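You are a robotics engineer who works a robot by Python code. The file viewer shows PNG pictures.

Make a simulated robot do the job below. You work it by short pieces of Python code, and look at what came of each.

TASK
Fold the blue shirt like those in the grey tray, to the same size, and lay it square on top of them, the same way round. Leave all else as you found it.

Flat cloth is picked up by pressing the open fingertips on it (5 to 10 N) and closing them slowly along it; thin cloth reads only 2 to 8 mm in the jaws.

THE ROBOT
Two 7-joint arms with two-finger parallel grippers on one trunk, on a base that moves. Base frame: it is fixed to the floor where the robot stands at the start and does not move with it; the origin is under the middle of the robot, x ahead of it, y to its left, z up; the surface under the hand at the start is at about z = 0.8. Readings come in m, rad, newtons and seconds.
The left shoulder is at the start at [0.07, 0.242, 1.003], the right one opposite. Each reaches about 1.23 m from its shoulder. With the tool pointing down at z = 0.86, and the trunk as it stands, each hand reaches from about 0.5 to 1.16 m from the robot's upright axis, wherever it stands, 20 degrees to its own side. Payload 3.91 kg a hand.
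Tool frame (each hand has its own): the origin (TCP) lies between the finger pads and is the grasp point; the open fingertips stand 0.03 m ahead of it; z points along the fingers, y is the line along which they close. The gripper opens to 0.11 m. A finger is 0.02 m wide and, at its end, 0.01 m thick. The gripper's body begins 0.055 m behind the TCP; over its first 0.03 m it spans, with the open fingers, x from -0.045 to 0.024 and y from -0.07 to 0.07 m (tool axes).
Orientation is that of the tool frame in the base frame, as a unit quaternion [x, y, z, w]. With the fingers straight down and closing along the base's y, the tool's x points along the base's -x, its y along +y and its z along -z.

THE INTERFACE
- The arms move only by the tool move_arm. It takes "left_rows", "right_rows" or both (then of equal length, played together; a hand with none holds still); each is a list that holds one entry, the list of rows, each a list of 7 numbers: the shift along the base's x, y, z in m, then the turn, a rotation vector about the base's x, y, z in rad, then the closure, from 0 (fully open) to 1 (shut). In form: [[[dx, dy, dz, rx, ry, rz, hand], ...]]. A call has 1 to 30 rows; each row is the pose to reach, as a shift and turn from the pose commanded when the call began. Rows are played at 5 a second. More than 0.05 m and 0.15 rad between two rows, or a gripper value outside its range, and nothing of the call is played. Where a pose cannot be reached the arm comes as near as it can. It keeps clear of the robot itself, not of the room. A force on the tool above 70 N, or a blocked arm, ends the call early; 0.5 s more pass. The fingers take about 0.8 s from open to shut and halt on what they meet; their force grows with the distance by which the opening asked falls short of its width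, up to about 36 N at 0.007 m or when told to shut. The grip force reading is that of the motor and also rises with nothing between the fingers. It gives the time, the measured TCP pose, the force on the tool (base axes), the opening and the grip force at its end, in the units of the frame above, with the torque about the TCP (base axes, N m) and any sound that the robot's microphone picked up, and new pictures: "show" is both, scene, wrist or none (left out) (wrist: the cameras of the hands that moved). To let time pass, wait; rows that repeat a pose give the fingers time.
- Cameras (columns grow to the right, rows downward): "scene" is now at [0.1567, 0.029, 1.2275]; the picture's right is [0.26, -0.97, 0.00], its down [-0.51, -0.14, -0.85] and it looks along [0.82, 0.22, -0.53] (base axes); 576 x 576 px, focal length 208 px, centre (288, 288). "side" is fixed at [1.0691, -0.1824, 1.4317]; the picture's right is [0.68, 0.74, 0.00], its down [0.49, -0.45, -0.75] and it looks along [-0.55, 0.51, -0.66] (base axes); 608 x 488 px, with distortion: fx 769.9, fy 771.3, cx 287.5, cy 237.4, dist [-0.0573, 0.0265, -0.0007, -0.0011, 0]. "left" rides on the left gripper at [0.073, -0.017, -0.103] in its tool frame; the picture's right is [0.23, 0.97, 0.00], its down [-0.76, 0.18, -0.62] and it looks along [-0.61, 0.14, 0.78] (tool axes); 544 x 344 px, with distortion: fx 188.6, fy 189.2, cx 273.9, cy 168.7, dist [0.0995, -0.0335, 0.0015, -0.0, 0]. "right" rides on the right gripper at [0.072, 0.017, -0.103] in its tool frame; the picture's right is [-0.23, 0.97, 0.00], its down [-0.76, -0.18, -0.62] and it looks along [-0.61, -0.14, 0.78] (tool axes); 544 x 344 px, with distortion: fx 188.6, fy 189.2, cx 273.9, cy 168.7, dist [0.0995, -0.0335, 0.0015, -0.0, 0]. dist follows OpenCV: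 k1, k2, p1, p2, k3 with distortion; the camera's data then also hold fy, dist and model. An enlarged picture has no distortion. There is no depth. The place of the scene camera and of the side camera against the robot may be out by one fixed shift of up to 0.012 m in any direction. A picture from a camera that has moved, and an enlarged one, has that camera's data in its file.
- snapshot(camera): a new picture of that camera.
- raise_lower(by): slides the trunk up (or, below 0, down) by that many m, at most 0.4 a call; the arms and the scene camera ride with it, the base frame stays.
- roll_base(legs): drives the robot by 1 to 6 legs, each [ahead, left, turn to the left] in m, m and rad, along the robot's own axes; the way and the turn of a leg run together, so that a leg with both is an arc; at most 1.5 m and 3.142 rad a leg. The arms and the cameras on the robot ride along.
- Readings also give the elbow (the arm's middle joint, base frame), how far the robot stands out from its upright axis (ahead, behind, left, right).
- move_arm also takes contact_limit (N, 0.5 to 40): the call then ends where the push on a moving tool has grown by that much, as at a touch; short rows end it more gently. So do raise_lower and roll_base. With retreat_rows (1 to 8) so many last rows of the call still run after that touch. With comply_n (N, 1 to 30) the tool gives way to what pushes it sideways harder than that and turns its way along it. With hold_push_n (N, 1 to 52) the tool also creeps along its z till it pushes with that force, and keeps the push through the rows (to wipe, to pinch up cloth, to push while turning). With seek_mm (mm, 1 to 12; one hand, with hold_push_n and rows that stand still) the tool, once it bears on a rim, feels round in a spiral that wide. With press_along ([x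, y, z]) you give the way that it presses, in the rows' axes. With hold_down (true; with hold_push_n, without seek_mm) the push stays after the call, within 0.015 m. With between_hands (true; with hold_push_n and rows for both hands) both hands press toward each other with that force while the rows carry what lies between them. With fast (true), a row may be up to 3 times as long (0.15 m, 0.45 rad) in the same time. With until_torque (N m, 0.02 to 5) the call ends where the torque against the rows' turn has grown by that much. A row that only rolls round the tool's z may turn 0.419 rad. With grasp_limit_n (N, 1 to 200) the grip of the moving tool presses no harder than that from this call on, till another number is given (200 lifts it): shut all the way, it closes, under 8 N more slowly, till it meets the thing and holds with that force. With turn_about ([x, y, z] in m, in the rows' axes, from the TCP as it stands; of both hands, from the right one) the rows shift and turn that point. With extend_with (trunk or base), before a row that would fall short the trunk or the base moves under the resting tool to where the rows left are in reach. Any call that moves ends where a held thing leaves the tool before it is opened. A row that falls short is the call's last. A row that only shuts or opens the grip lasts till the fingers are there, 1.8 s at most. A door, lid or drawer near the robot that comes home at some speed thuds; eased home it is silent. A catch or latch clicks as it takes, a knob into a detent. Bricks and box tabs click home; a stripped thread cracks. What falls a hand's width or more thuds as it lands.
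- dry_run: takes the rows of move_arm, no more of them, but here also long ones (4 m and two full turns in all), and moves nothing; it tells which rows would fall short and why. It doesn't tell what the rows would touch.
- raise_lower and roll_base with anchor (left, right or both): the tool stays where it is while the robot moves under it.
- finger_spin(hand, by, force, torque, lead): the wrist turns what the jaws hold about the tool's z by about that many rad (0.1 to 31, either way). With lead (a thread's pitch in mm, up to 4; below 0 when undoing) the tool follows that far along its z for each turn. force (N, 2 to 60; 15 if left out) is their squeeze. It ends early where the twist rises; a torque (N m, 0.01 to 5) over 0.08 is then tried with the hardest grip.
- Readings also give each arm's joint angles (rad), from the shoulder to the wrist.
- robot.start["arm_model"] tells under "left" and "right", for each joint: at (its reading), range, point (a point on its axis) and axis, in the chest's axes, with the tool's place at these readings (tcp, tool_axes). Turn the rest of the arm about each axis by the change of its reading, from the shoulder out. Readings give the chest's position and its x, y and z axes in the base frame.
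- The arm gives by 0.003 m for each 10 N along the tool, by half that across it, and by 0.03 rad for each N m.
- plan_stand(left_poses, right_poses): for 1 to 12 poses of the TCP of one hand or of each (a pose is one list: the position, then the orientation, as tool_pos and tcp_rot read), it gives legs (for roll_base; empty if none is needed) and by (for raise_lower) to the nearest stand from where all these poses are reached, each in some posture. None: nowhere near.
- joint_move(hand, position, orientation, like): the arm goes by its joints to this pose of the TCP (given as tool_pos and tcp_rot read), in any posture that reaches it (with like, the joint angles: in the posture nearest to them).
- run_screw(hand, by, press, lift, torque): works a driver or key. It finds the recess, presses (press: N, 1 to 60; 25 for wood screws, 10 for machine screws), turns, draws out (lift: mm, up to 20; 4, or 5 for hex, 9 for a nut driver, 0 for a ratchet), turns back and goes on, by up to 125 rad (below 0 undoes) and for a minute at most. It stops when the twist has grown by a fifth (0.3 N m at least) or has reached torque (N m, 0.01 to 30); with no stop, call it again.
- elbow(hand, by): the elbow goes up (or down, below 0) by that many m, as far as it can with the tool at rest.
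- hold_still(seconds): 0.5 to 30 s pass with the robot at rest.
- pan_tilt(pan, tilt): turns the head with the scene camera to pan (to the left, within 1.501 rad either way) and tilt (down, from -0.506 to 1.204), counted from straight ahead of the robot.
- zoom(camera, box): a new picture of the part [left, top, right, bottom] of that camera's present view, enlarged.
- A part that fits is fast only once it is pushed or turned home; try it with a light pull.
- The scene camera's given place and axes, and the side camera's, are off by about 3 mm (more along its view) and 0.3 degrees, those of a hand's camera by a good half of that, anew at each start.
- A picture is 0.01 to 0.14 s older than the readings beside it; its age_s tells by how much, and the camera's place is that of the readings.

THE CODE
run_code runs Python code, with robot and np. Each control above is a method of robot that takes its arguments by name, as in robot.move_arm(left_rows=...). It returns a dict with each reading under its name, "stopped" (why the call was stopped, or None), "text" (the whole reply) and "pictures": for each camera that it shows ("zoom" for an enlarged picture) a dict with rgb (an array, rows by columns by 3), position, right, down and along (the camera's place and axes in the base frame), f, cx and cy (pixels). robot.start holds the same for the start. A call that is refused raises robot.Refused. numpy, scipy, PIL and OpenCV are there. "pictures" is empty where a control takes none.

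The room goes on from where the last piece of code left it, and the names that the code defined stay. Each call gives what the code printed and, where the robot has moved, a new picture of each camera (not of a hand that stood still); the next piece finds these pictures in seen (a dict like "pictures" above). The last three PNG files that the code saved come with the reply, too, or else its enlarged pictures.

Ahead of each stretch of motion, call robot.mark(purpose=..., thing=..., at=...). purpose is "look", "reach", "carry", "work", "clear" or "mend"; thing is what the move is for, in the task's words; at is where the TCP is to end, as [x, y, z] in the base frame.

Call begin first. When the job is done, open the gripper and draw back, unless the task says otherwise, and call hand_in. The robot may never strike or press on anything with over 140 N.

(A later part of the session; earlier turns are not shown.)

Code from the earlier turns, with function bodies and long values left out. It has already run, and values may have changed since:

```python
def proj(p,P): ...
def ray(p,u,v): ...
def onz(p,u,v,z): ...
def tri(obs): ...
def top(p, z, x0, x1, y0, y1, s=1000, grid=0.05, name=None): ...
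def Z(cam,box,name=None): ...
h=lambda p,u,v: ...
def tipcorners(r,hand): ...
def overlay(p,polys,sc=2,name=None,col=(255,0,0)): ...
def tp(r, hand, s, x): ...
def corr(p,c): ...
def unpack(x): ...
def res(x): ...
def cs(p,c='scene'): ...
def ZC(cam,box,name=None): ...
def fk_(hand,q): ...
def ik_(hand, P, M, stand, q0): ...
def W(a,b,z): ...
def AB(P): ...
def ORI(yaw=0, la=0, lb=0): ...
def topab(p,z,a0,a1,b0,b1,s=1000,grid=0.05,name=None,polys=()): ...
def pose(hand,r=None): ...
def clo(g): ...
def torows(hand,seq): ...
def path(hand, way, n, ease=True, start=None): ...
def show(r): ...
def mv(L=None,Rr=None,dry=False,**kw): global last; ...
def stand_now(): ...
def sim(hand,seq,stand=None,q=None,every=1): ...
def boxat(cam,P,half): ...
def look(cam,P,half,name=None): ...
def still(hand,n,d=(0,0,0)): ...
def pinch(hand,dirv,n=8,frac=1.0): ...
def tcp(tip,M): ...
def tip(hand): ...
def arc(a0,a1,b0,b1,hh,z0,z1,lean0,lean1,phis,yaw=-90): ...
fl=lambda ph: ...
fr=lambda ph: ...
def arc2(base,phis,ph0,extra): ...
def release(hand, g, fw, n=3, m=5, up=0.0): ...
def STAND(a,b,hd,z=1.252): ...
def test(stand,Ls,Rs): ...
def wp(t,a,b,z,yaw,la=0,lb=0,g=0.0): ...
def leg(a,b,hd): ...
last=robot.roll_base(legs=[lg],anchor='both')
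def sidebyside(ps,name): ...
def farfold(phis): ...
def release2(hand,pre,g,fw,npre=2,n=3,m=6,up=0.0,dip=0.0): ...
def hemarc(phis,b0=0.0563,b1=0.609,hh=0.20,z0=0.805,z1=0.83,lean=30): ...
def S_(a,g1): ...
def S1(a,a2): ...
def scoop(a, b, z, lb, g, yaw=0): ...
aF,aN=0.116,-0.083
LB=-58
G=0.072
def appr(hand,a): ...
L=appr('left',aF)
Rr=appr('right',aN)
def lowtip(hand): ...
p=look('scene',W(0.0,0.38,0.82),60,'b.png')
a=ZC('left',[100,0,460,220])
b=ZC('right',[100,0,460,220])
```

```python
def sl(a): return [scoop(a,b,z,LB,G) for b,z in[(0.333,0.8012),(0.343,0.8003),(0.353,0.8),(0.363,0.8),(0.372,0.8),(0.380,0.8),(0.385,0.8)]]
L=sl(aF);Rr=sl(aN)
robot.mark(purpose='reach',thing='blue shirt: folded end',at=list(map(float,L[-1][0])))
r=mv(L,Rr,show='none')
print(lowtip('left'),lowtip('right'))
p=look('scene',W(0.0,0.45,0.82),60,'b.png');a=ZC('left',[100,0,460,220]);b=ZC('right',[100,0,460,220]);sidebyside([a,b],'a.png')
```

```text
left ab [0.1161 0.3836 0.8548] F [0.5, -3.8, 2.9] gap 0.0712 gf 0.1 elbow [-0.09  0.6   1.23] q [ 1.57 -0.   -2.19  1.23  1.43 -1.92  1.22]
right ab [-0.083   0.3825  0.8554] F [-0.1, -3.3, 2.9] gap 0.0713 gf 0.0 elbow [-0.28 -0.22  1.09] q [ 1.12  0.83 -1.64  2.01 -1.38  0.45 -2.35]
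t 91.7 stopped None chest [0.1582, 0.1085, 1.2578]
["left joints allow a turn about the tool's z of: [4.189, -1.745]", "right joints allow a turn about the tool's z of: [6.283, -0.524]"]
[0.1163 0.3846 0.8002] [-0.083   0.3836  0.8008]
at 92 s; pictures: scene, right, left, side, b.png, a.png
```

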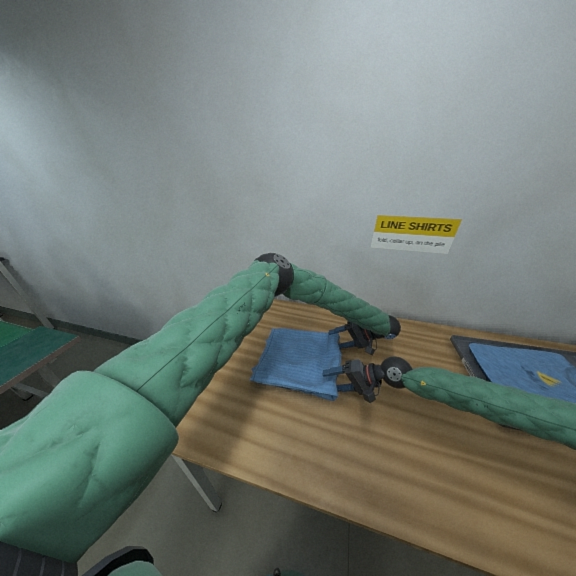

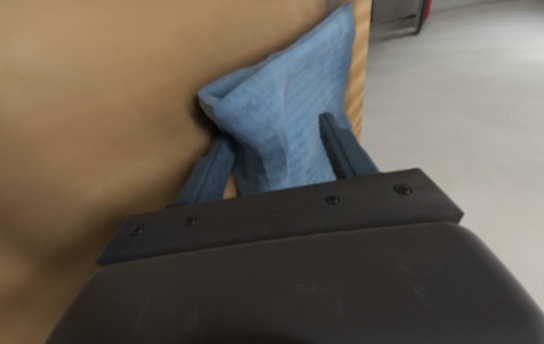

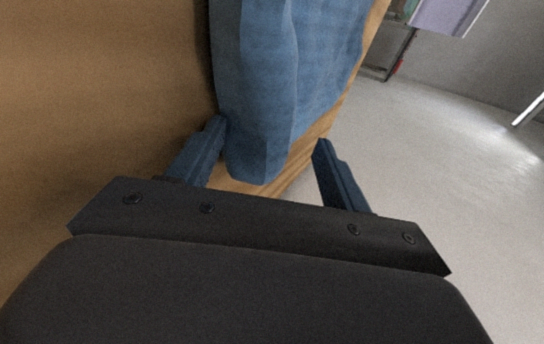

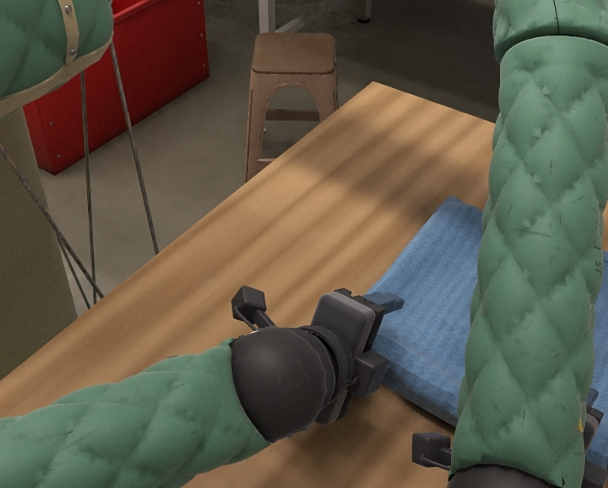

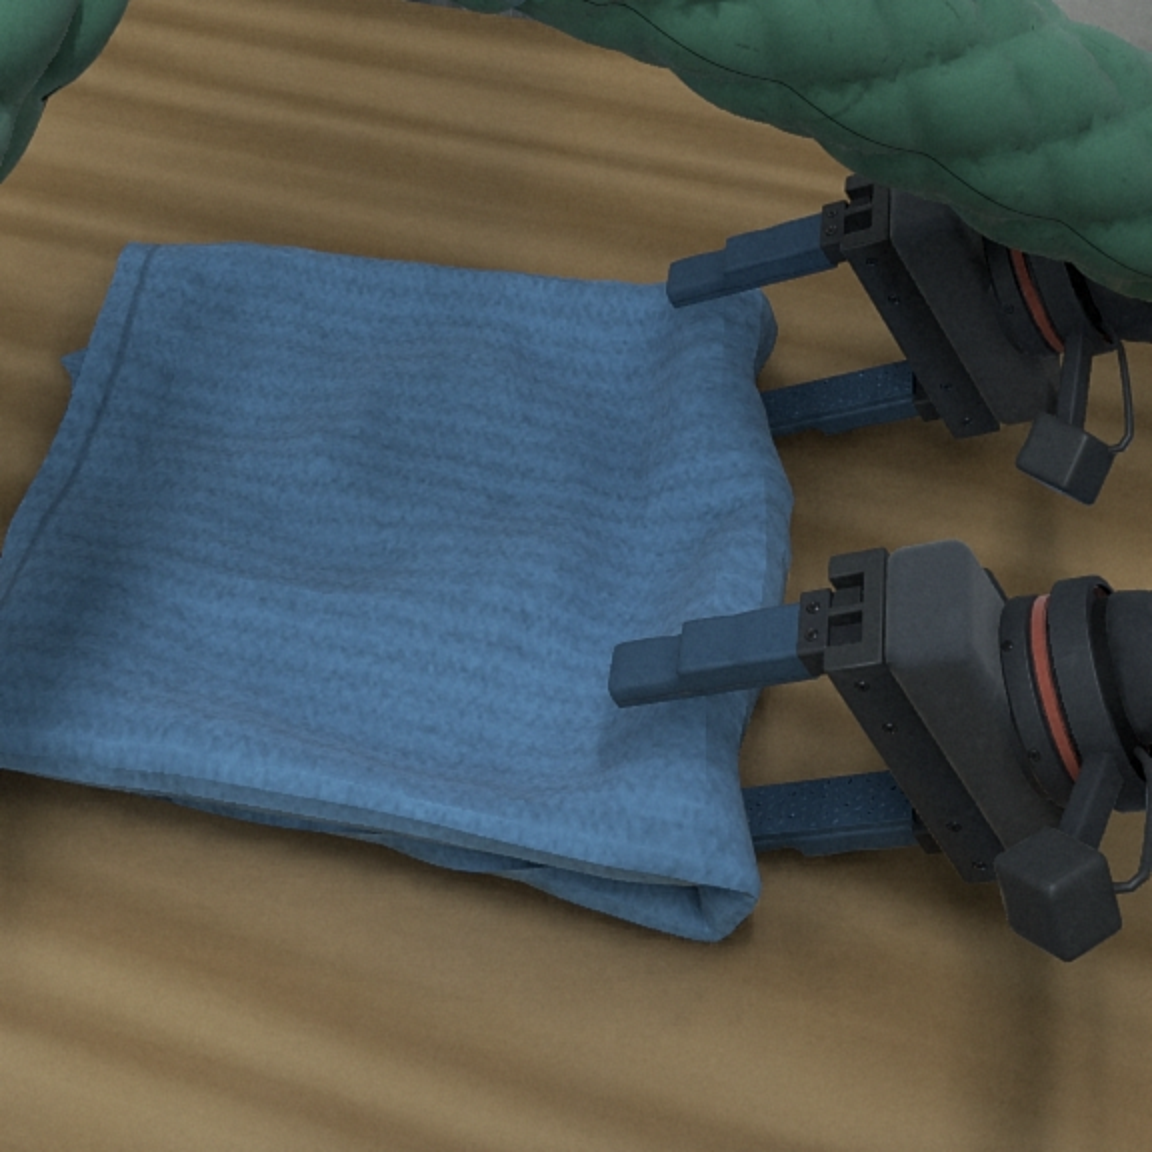

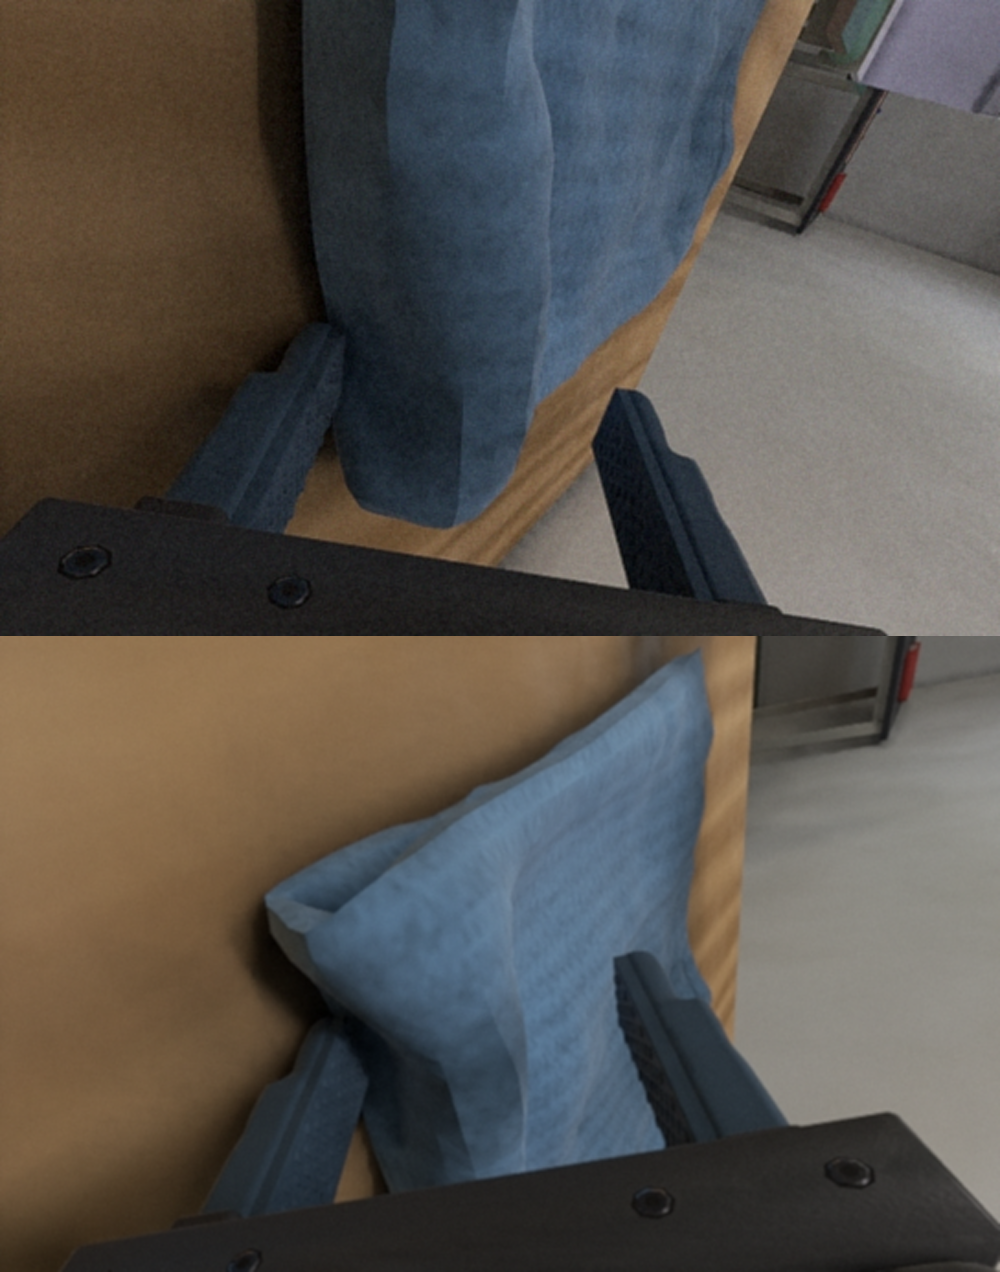

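```python
def cl(a):
    out=[scoop(a,b,z,lb,g) for b,z,lb,g in[(0.3845,0.8015,-56,0.064),(0.3845,0.802,-53,0.054),(0.3845,0.802,-51,0.044),(0.385,0.8025,-49,0.034),(0.3855,0.803,-48,0.026)]]
    P,M,c=scoop(a,0.387,0.8045,-48,0.012)
    return out+[(P,M,1.0)]*3
L=cl(aF);Rr=cl(aN)
robot.mark(purpose='work',thing='blue shirt: grip the folded end',at=list(map(float,L[-1][0])))
r=mv(L,Rr,show='none')
p=look('scene',W(0.0,0.45,0.82),60,'b.png');a=ZC('left',[100,0,460,220]);b=ZC('right',[100,0,460,220]);sidebyside([a,b],'a.png')
```

```text
left ab [0.1155 0.3763 0.8369] F [0.2, -0.3, 1.4] gap 0.0085 gf 11.0 elbow [-0.09  0.62  1.23] q [ 1.55  0.03 -2.14  1.25  1.45 -1.81  1.23]
right ab [-0.0826  0.3767  0.8378] F [0.3, 0.9, 6.8] gap 0.0089 gf 30.9 elbow [-0.26 -0.21  1.11] q [ 1.22  0.8  -1.74  2.02 -1.58  0.52 -2.12]
t 93.5 stopped None chest [0.1581, 0.109, 1.2573]
["left joints allow a turn about the tool's z of: [4.189, -1.745]", "right joints allow a turn about the tool's z of: [6.283, -0.698]"]
at 94 s; pictures: scene, right, left, side, b.png, a.png
```

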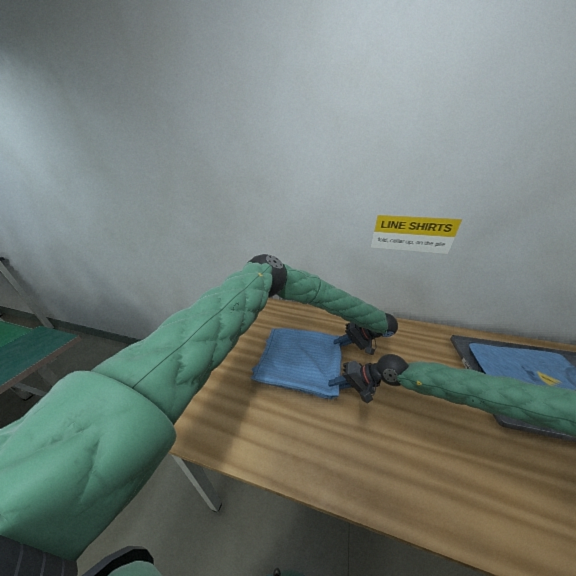

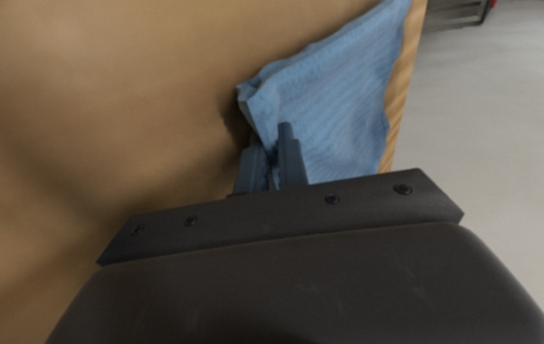

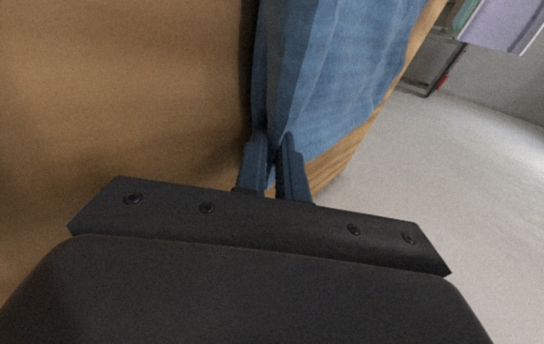

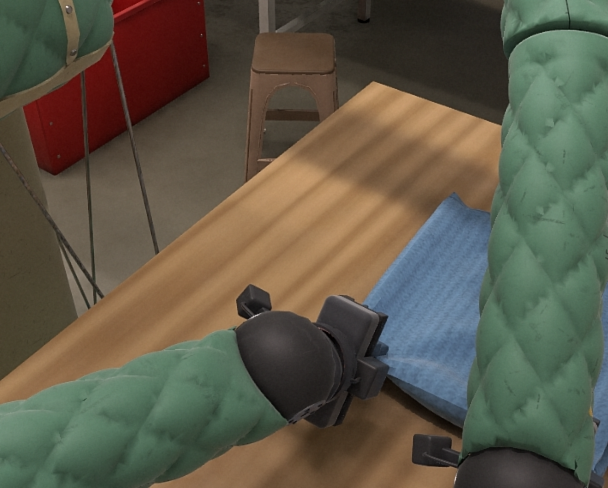

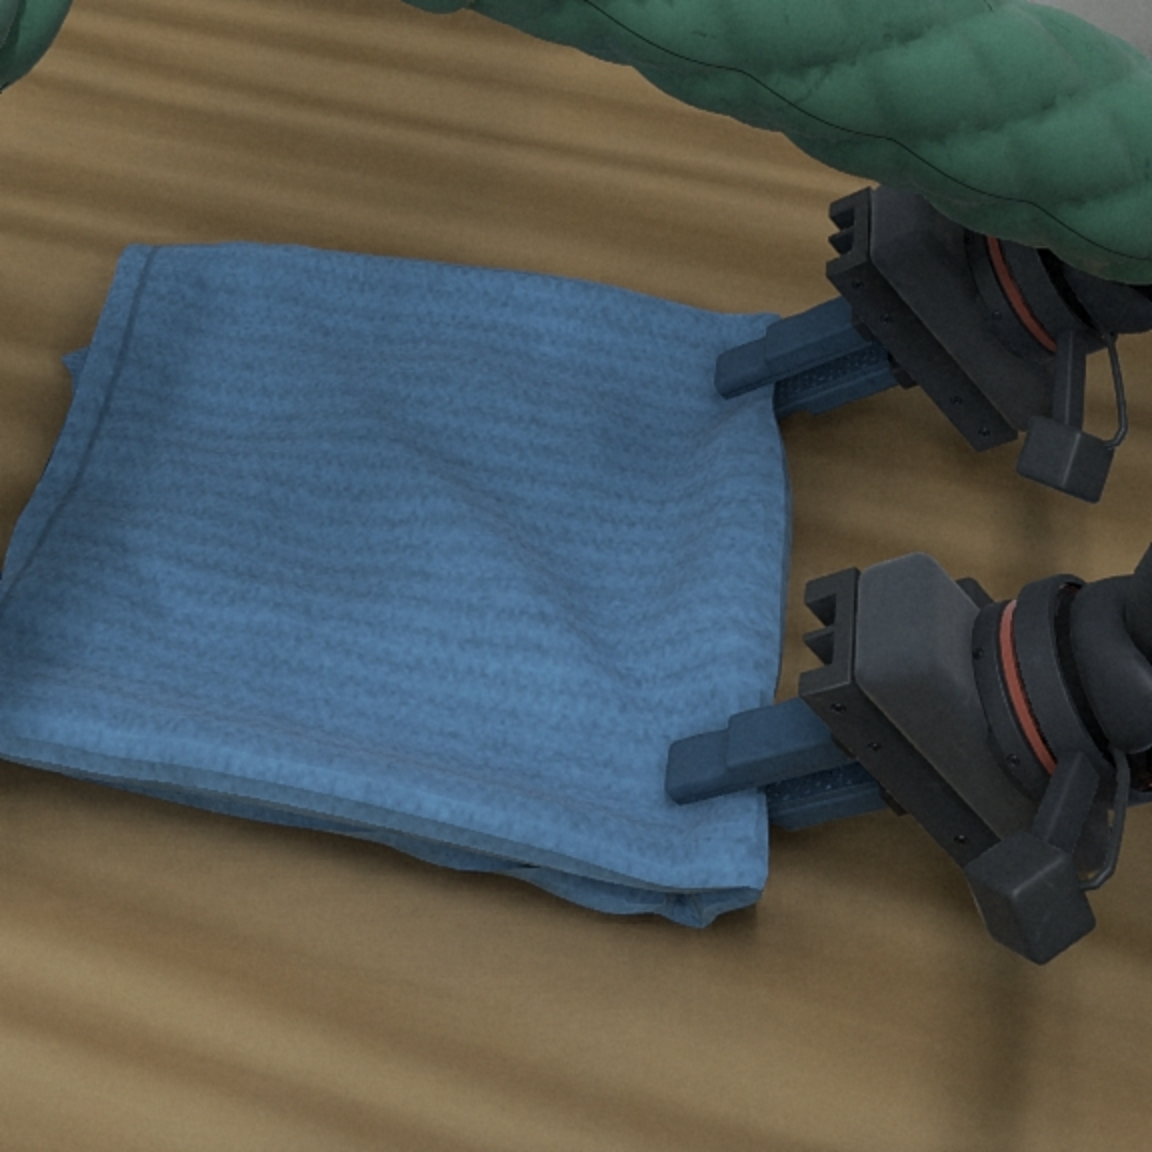

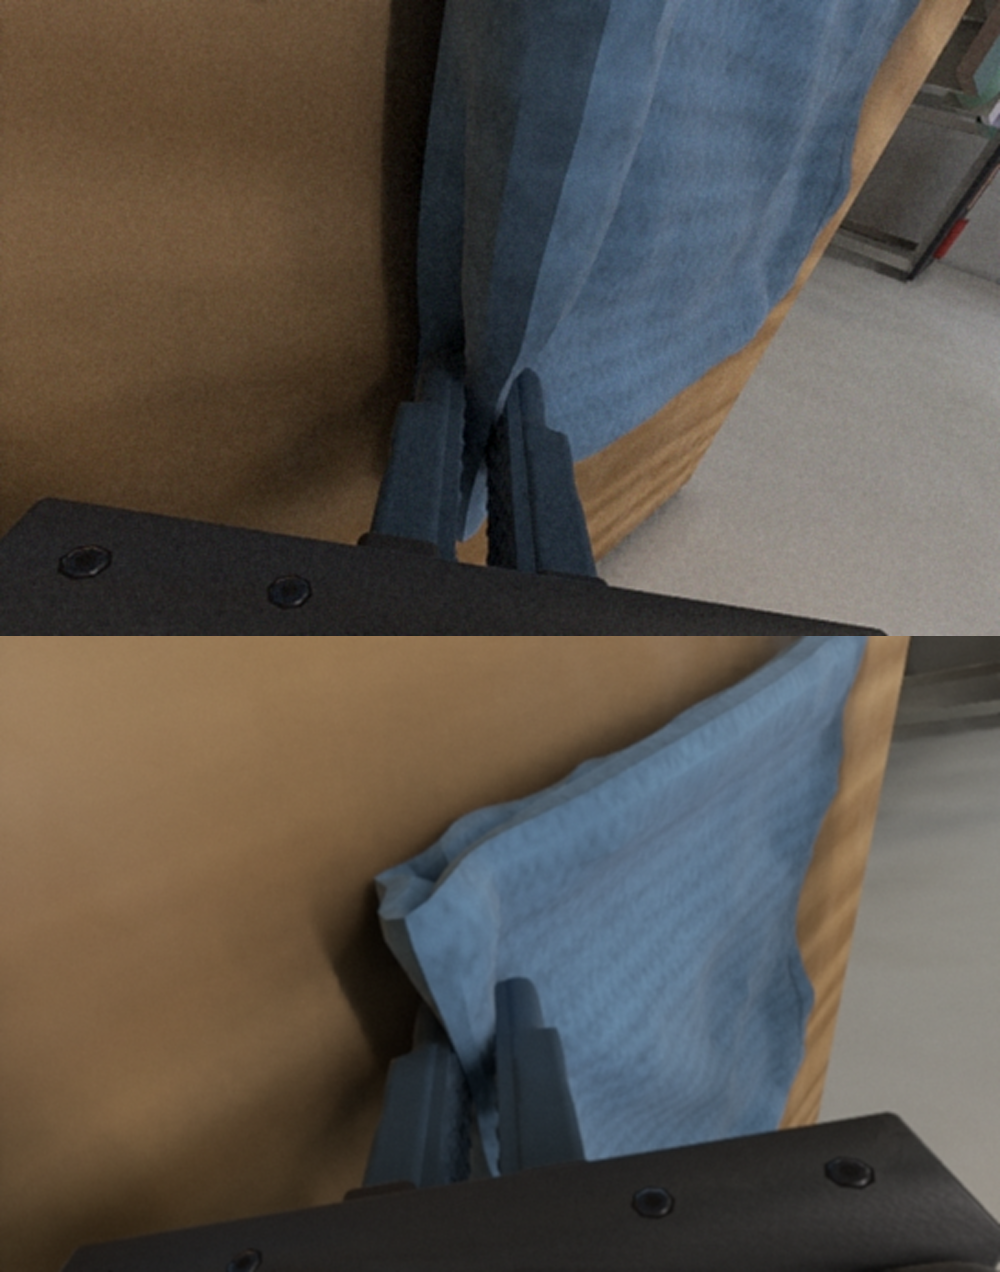

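```python
def both(way,n,ease=False,dA=0.199):
    # way: (t, a of near hand, b, z, lb)
    L=path('left',[wp(t,a+dA,b,z,0,0,lb,0) for t,a,b,z,lb in way],n,ease)
    Rr=path('right',[wp(t,a,b,z,0,0,lb,0) for t,a,b,z,lb in way],n,ease)
    return L,Rr
L,Rr=both([(0.35,aN,0.397,0.84,-45),(1,aN,0.375,0.94,-33)],7)
mv(L,Rr,dry=True)
robot.mark(purpose='carry',thing='folded blue shirt',at=list(map(float,W(0.225,-0.15,0.87))))
r=mv(L,Rr,show='none')
p=look('scene',W(0.0,0.48,0.87),70,'b.png');a=ZC('left',[100,0,460,220]);b=ZC('right',[100,0,460,220]);sidebyside([a,b],'a.png')
```

```text
left_rows max step 0.03 0.057
right_rows max step 0.03 0.056
every row is in reach
left ab [0.1168 0.3588 0.9645] F [-0.6, -0.4, -0.2] gap 0.0084 gf 10.2 elbow [-0.09  0.68  1.3 ] q [ 1.68  0.16 -1.97  1.42  1.54 -1.75  1.23]
right ab [-0.0835  0.3591  0.963 ] F [0.2, 0.2, -0.5] gap 0.0078 gf 26.7 elbow [-0.23 -0.21  1.22] q [ 1.48  0.8  -1.73  2.14 -1.6   0.86 -1.85]
t 96.3 stopped None chest [0.1588, 0.1099, 1.258]
["left joints allow a turn about the tool's z of: [4.189, -1.745]", "right joints allow a turn about the tool's z of: [4.887, -1.047]"]
at 96 s; pictures: scene, right, left, side, b.png, a.png
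```

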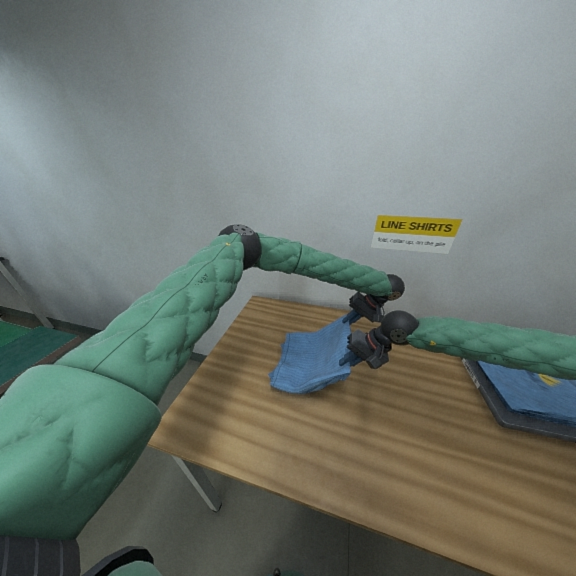

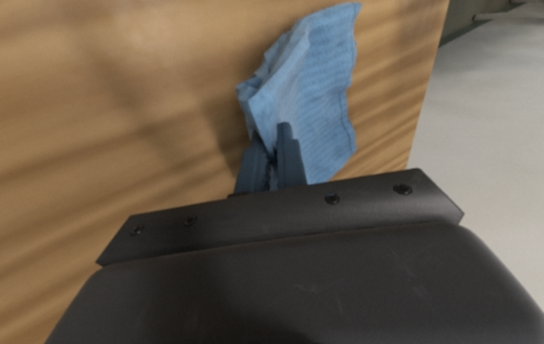

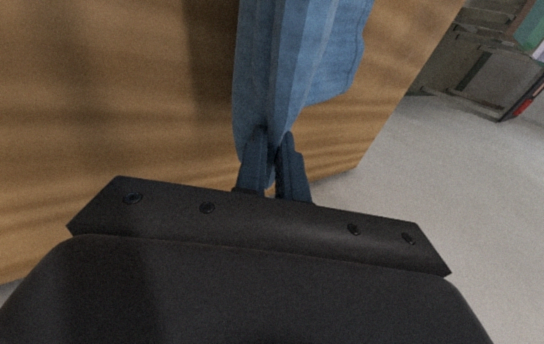

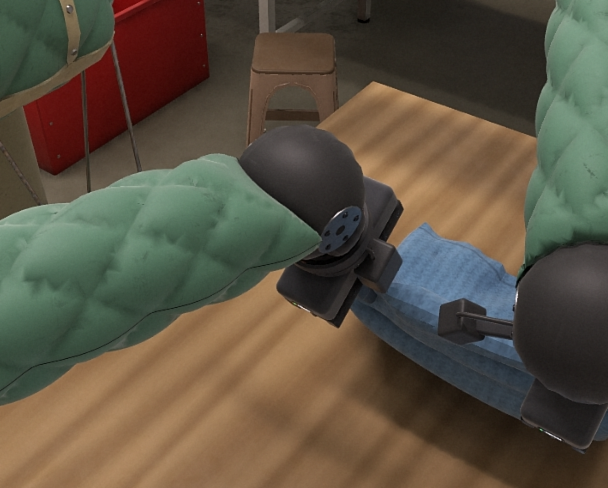

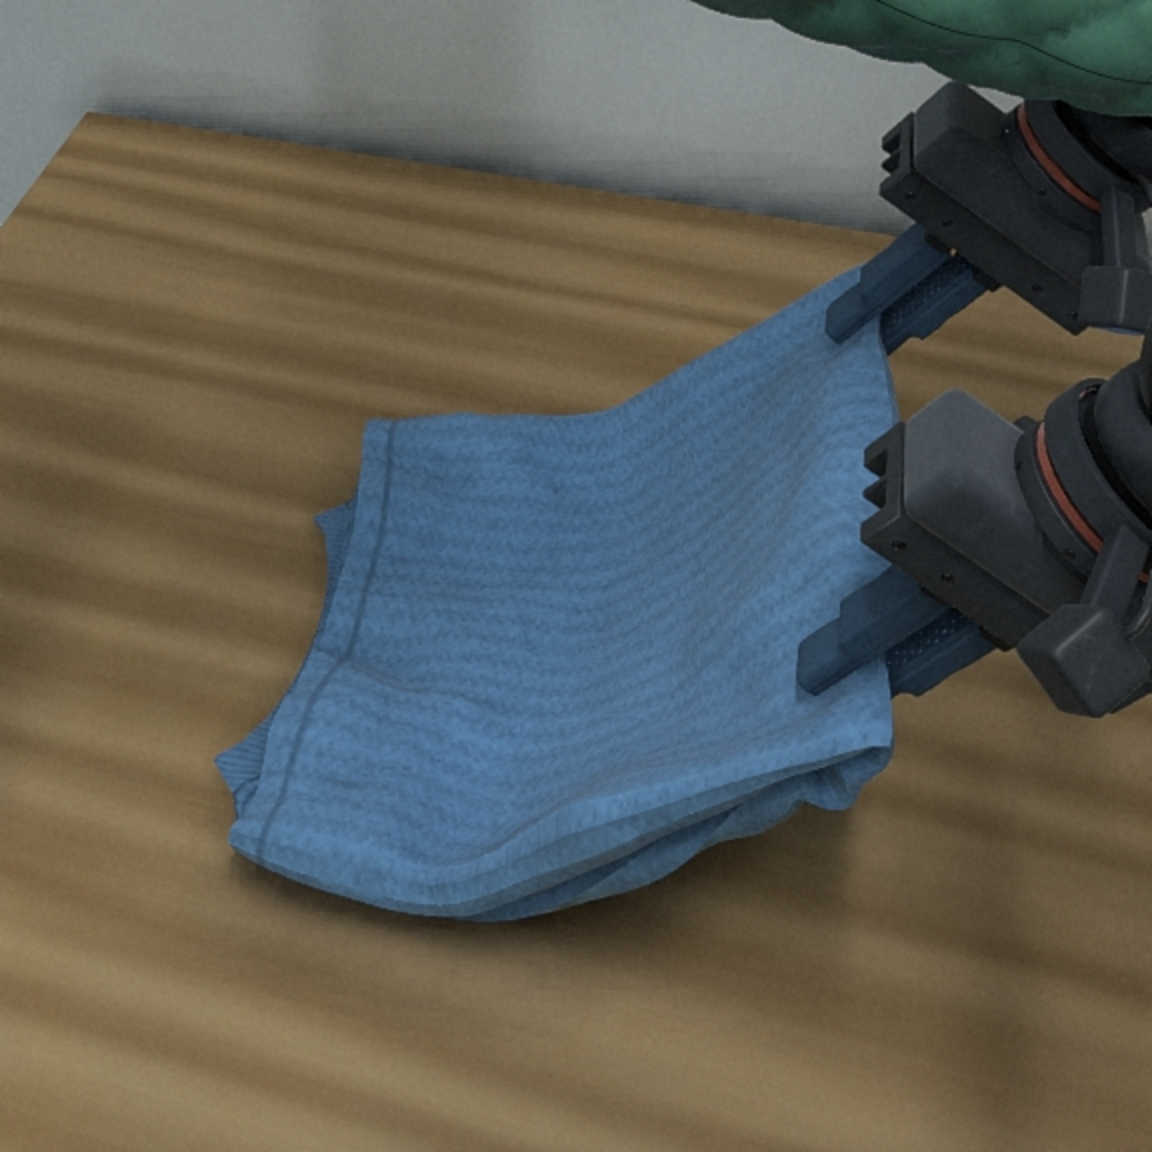

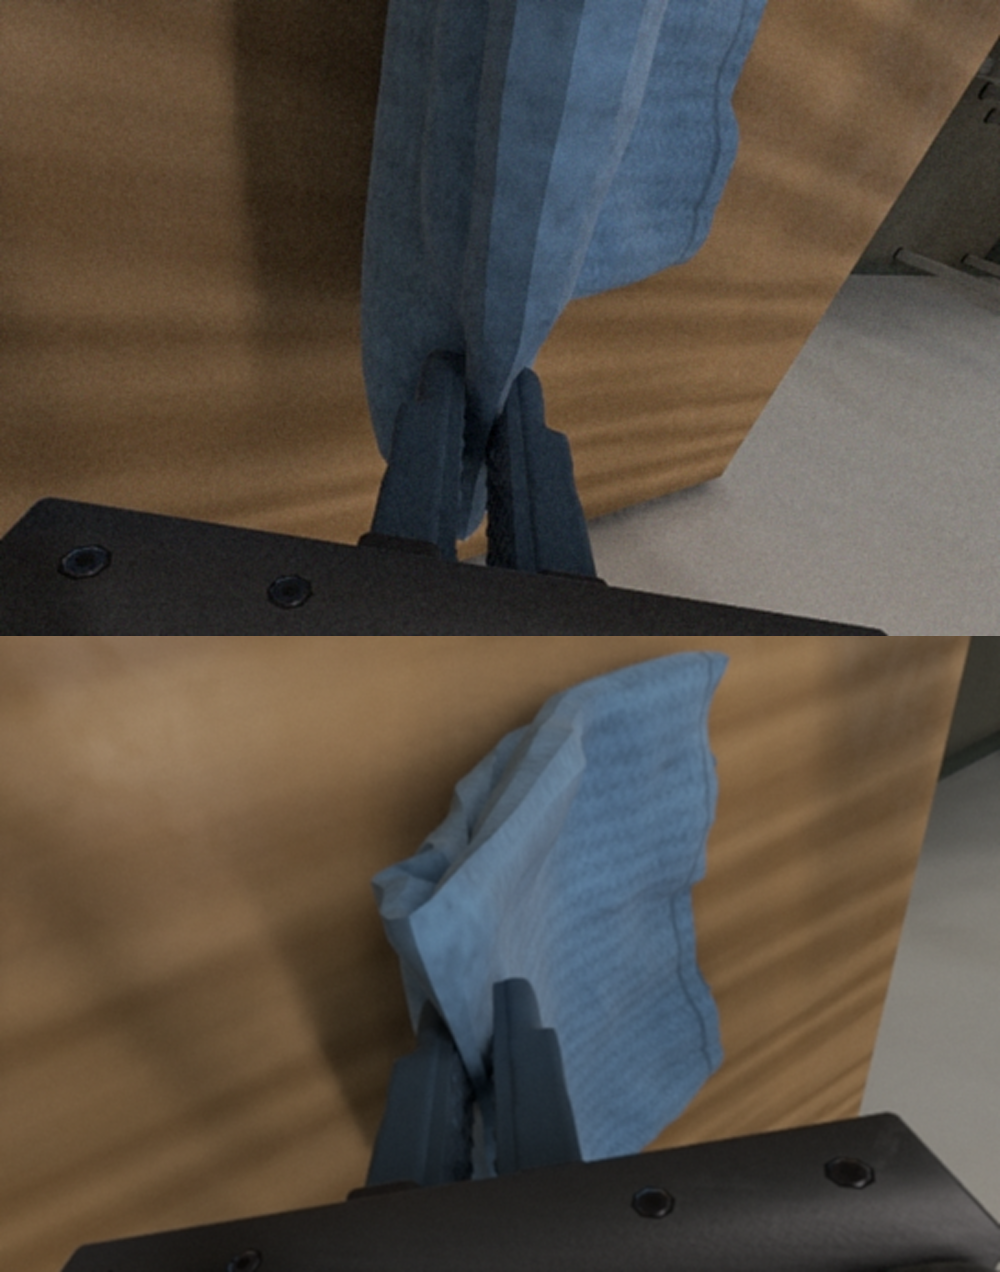

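```python
L,Rr=both([(0.3,aN,0.345,1.06,-20),(0.6,aN+0.008,0.28,1.18,-6),(0.85,aN+0.035,0.19,1.225,3),(1,aN+0.045,0.15,1.23,6)],22)
mv(L,Rr,dry=True)
r=mv(L,Rr,show='none')
p=look('scene',W(0.06,0.15,1.05),110,'b.png')
```

```text
left_rows max step 0.022 0.039
right_rows max step 0.022 0.039
every row is in reach
left ab [0.1606 0.1525 1.2596] F [-0.4, -0.4, -0.3] gap 0.0082 gf 10.5 elbow [-0.11  0.61  1.39] q [ 1.81  0.02 -1.55  1.11  1.81 -1.59  1.12]
right ab [-0.0371  0.152   1.2601] F [-0.2, 0.1, -1.0] gap 0.0075 gf 25.6 elbow [-0.3  -0.25  1.41] q [ 2.    0.91 -1.7   2.03 -1.3   1.74 -2.03]
t 102.1 stopped None chest [0.1591, 0.1079, 1.2586]
["left joints allow a turn about the tool's z of: [4.014, -1.92]", "right joints allow a turn about the tool's z of: [5.236, -0.873]"]
at 103 s; pictures: scene, right, left, side, b.png
```

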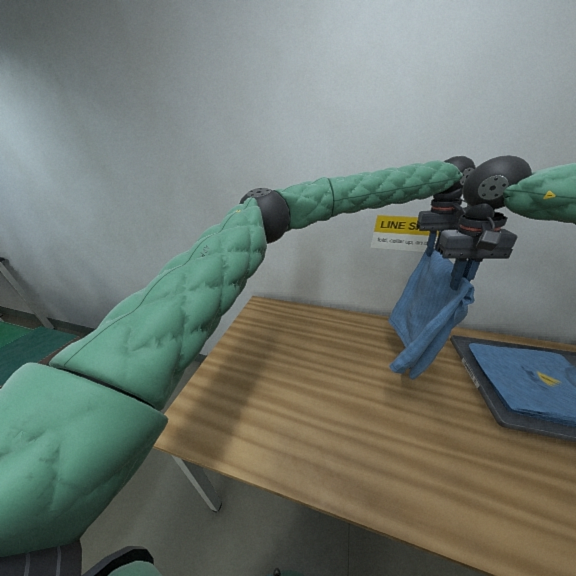

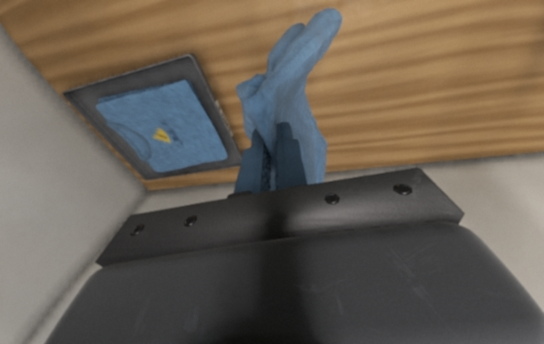

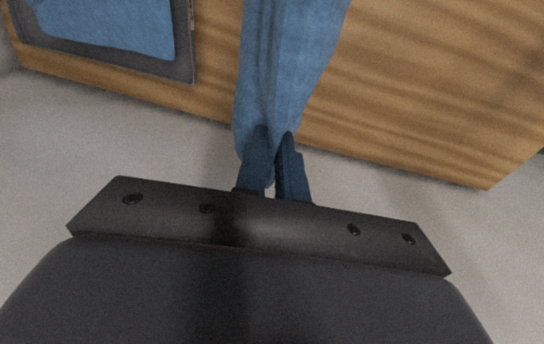

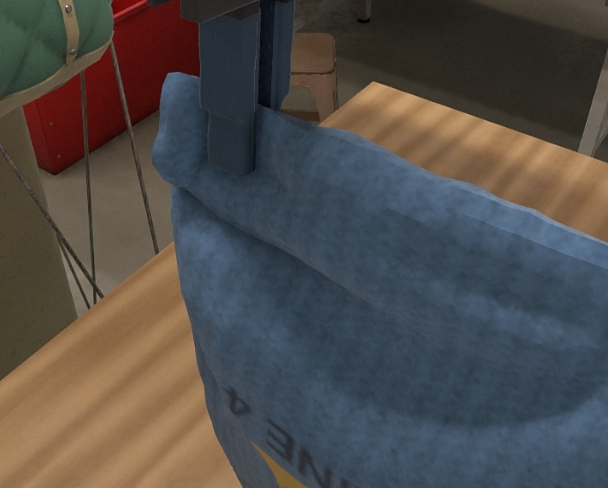

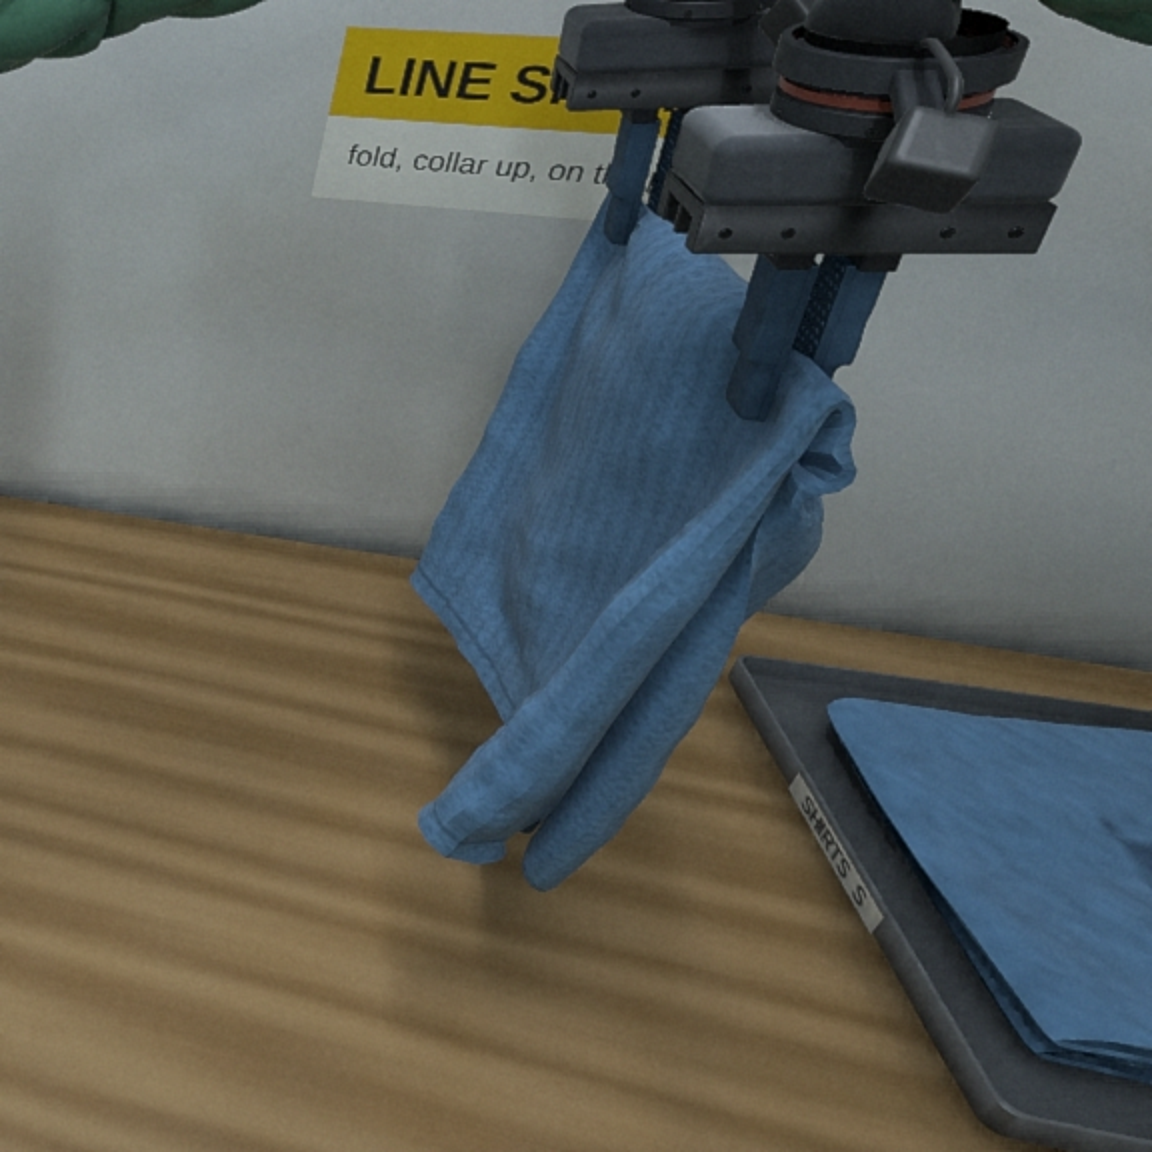

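```python
rp=cs(seen['right'],'right')
for k,o in {'hem near':[h(p,425,835),(rp,335,12)],'shoulder near':[h(p,542,888),(rp,299,25)]}.items():
    X,e=tri(o);print(k,AB(X),e)
for uv in [(412,582),(505,722)]:
    print(AB(onz(*h(p,*uv),0.915)),AB(onz(*h(p,*uv),0.93)))
a=ZC('right',[190,0,430,190],'a.png');b=ZC('left',[170,0,420,190],'b.png')
for stn in [(-0.67,0.20,-35),(-0.66,0.22,-32)]:
    seq=lambda a:[(a-0.065,0.15,1.23,0,0,6),(a,-0.2,1.25,0,0,15),(a,-0.53,1.2,0,0,35),(a,-0.33,1.02,0,0,45),(a,-0.165,0.85,0,0,50),(a,-0.09,0.88,0,0,48)]
    test(STAND(*stn),seq(0.227),seq(0.026))
```

```text
hem near [-0.0814  0.2321  0.9594] [array([3.2, 2.3]), array([2.2, 0.9])]
shoulder near [-0.08    0.1708  0.9376] [array([-1.2, -0.7]), array([-0.7, -0.3])]
[0.2056 0.1956 0.915 ] [0.1862 0.2015 0.93  ]
[0.0685 0.1544 0.915 ] [0.0527 0.1614 0.93  ]
stand [ 0.216 -0.071 -0.407  1.252]
  left (0.162, 0.15, 1.23, 0, 0, 6) err 0.0 [ 1.87  1.18 -1.58  1.82  1.79 -1.7   1.28] el [-0.01  0.63  1.33]
  left (0.227, -0.2, 1.25, 0, 0, 15) err 0.0 [ 1.79  0.58 -1.56  1.22  1.78 -1.51  1.28] el [0.05 0.31 1.36]
  left (0.227, -0.53, 1.2, 0, 0, 35) err 0.01 [ 1.68 -0.17 -1.4   0.08  1.84 -1.23  0.82] el [-0.09 -0.01  1.31]
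  left (0.227, -0.33, 1.02, 0, 0, 45) err 0.13 [ 1.48  0.02 -1.37  0.08  2.06 -1.29  0.47] el [-0.06  0.03  1.22]
  left (0.227, -0.165, 0.85, 0, 0, 50) err 0.178 [ 1.24  0.2  -1.26  0.08  2.24 -1.32  0.08] el [-0.02  0.12  1.1 ]
  left (0.227, -0.09, 0.88, 0, 0, 48) err 0.209 [ 1.27  0.27 -1.31  0.08  2.26 -1.46  0.07] el [0.   0.16 1.11]
  right (-0.03900000000000001, 0.15, 1.23, 0, 0, 6) err 0.0 [ 1.96 -0.09 -1.57  1.61 -1.23  1.62 -2.06] el [-0.31 -0.25  1.46]
  right (0.026, -0.2, 1.25, 0, 0, 15) err 0.0 [ 1.95  0.24 -1.7   1.47 -1.42  1.72 -2.56] el [-0.41 -0.4   1.45]
  right (0.026, -0.53, 1.2, 0, 0, 35) err 0.0 [ 1.92  0.41 -1.93  1.29 -1.8   1.6  -2.93] el [-0.47 -0.46  1.42]
  right (0.026, -0.33, 1.02, 0, 0, 45) err 0.0 [ 1.79  0.22 -2.03  1.53 -1.95  1.67 -2.45] el [-0.38 -0.41  1.35]
  right (0.026, -0.165, 0.85, 0, 0, 50) err 0.0 [ 1.58 -0.05 -2.11  1.45 -2.02  1.74 -2.18] el [-0.29 -0.3   1.24]
  right (0.026, -0.09, 0.88, 0, 0, 48) err 0.0 [ 1.59 -0.11 -2.04  1.46 -1.96  1.81 -2.15] el [-0.27 -0.26  1.25]
stand [ 0.222 -0.05  -0.354  1.252]
  left (0.162, 0.15, 1.23, 0, 0, 6) err 0.0 [ 1.86  1.08 -1.58  1.8   1.8  -1.68  1.31] el [-0.    0.63  1.34]
  left (0.227, -0.2, 1.25, 0, 0, 15) err 0.0 [ 1.79  0.47 -1.55  1.16  1.79 -1.51  1.27] el [0.04 0.31 1.37]
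  left (0.227, -0.53, 1.2, 0, 0, 35) err 0.032 [ 1.67 -0.24 -1.39  0.08  1.83 -1.21  0.84] el [-0.1   0.01  1.31]
  left (0.227, -0.33, 1.02, 0, 0, 45) err 0.116 [ 1.48 -0.06 -1.36  0.08  2.03 -1.24  0.49] el [-0.06  0.05  1.22]
  left (0.227, -0.165, 0.85, 0, 0, 50) err 0.168 [ 1.25  0.11 -1.27  0.08  2.22 -1.28  0.1 ] el [-0.03  0.14  1.1 ]
  left (0.227, -0.09, 0.88, 0, 0, 48) err 0.201 [ 1.28  0.19 -1.32  0.08  2.24 -1.42  0.1 ] el [-0.    0.17  1.11]
  right (-0.03900000000000001, 0.15, 1.23, 0, 0, 6) err 0.0 [ 1.95  0.   -1.58  1.68 -1.23  1.62 -2.04] el [-0.3  -0.26  1.46]
  right (0.026, -0.2, 1.25, 0, 0, 15) err 0.0 [ 1.95  0.34 -1.71  1.53 -1.42  1.73 -2.55] el [-0.4  -0.4   1.44]
  right (0.026, -0.53, 1.2, 0, 0, 35) err 0.0 [ 1.92  0.51 -1.93  1.33 -1.83  1.61 -2.93] el [-0.47 -0.46  1.41]
  right (0.026, -0.33, 1.02, 0, 0, 45) err 0.0 [ 1.78  0.33 -2.03  1.59 -1.97  1.69 -2.44] el [-0.38 -0.41  1.35]
  right (0.026, -0.165, 0.85, 0, 0, 50) err 0.0 [ 1.57  0.06 -2.1   1.52 -2.04  1.76 -2.17] el [-0.28 -0.31  1.24]
  right (0.026, -0.09, 0.88, 0, 0, 48) err 0.0 [ 1.58 -0.01 -2.03  1.53 -1.98  1.83 -2.12] el [-0.26 -0.27  1.25]
at 105 s; pictures: a.png, b.png
```

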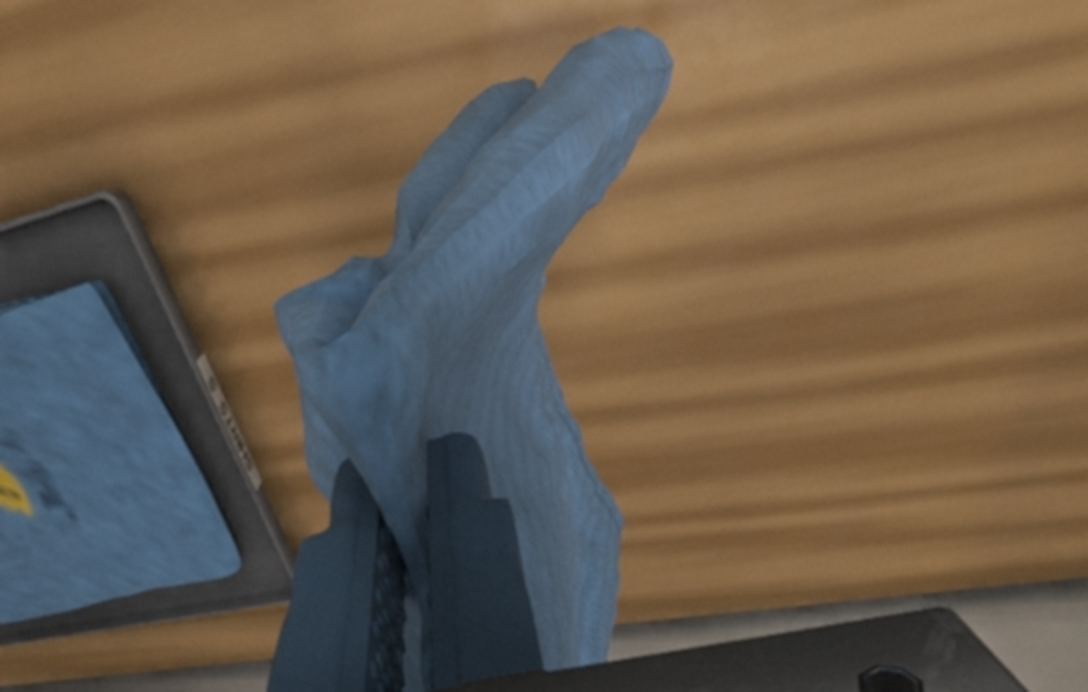

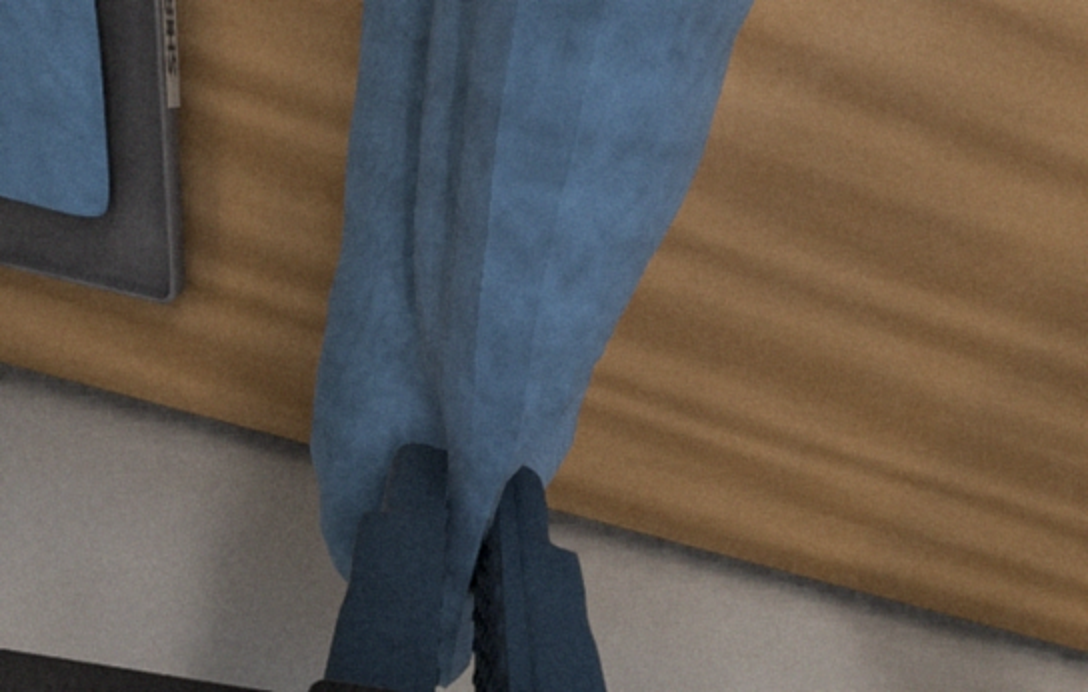

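```python
lg=leg(-0.655,0.18,-35);print(lg)
last=robot.roll_base(legs=[lg],anchor='both');show(last);print(last['robot x, y, heading'],AB([*last['robot x, y, heading'][:2],0]),last['stands out'])
pp=look('scene',W(0.12,-0.31,0.83),75,'b.png');topab(pp,0.832,-0.12,0.38,-0.62,-0.05,s=2000,name='a.png')
```

```text
[0.11437542054861922, -0.189927790089561, -0.6116617157146788]
left ab [0.1626 0.1517 1.2598] F [-0.3, -0.3, -0.4] gap 0.0082 gf 10.1 elbow [-0.    0.63  1.32] q [ 1.88  1.24 -1.55  1.93  1.8  -1.72  1.33]
right ab [-0.0353  0.1519  1.2602] F [-0.2, 0.0, -1.2] gap 0.0075 gf 25.9 elbow [-0.28 -0.27  1.47] q [ 1.98 -0.09 -1.54  1.68 -1.22  1.61 -1.98]
t 113.7 stopped None chest [0.2521, -0.0848, 1.2571]
[0.2398, -0.086, -0.407] [-0.6498  0.1807  0.    ] [0.73, 0.27, 0.84, 0.31]
at 114 s; pictures: scene, side, b.png, a.png
```

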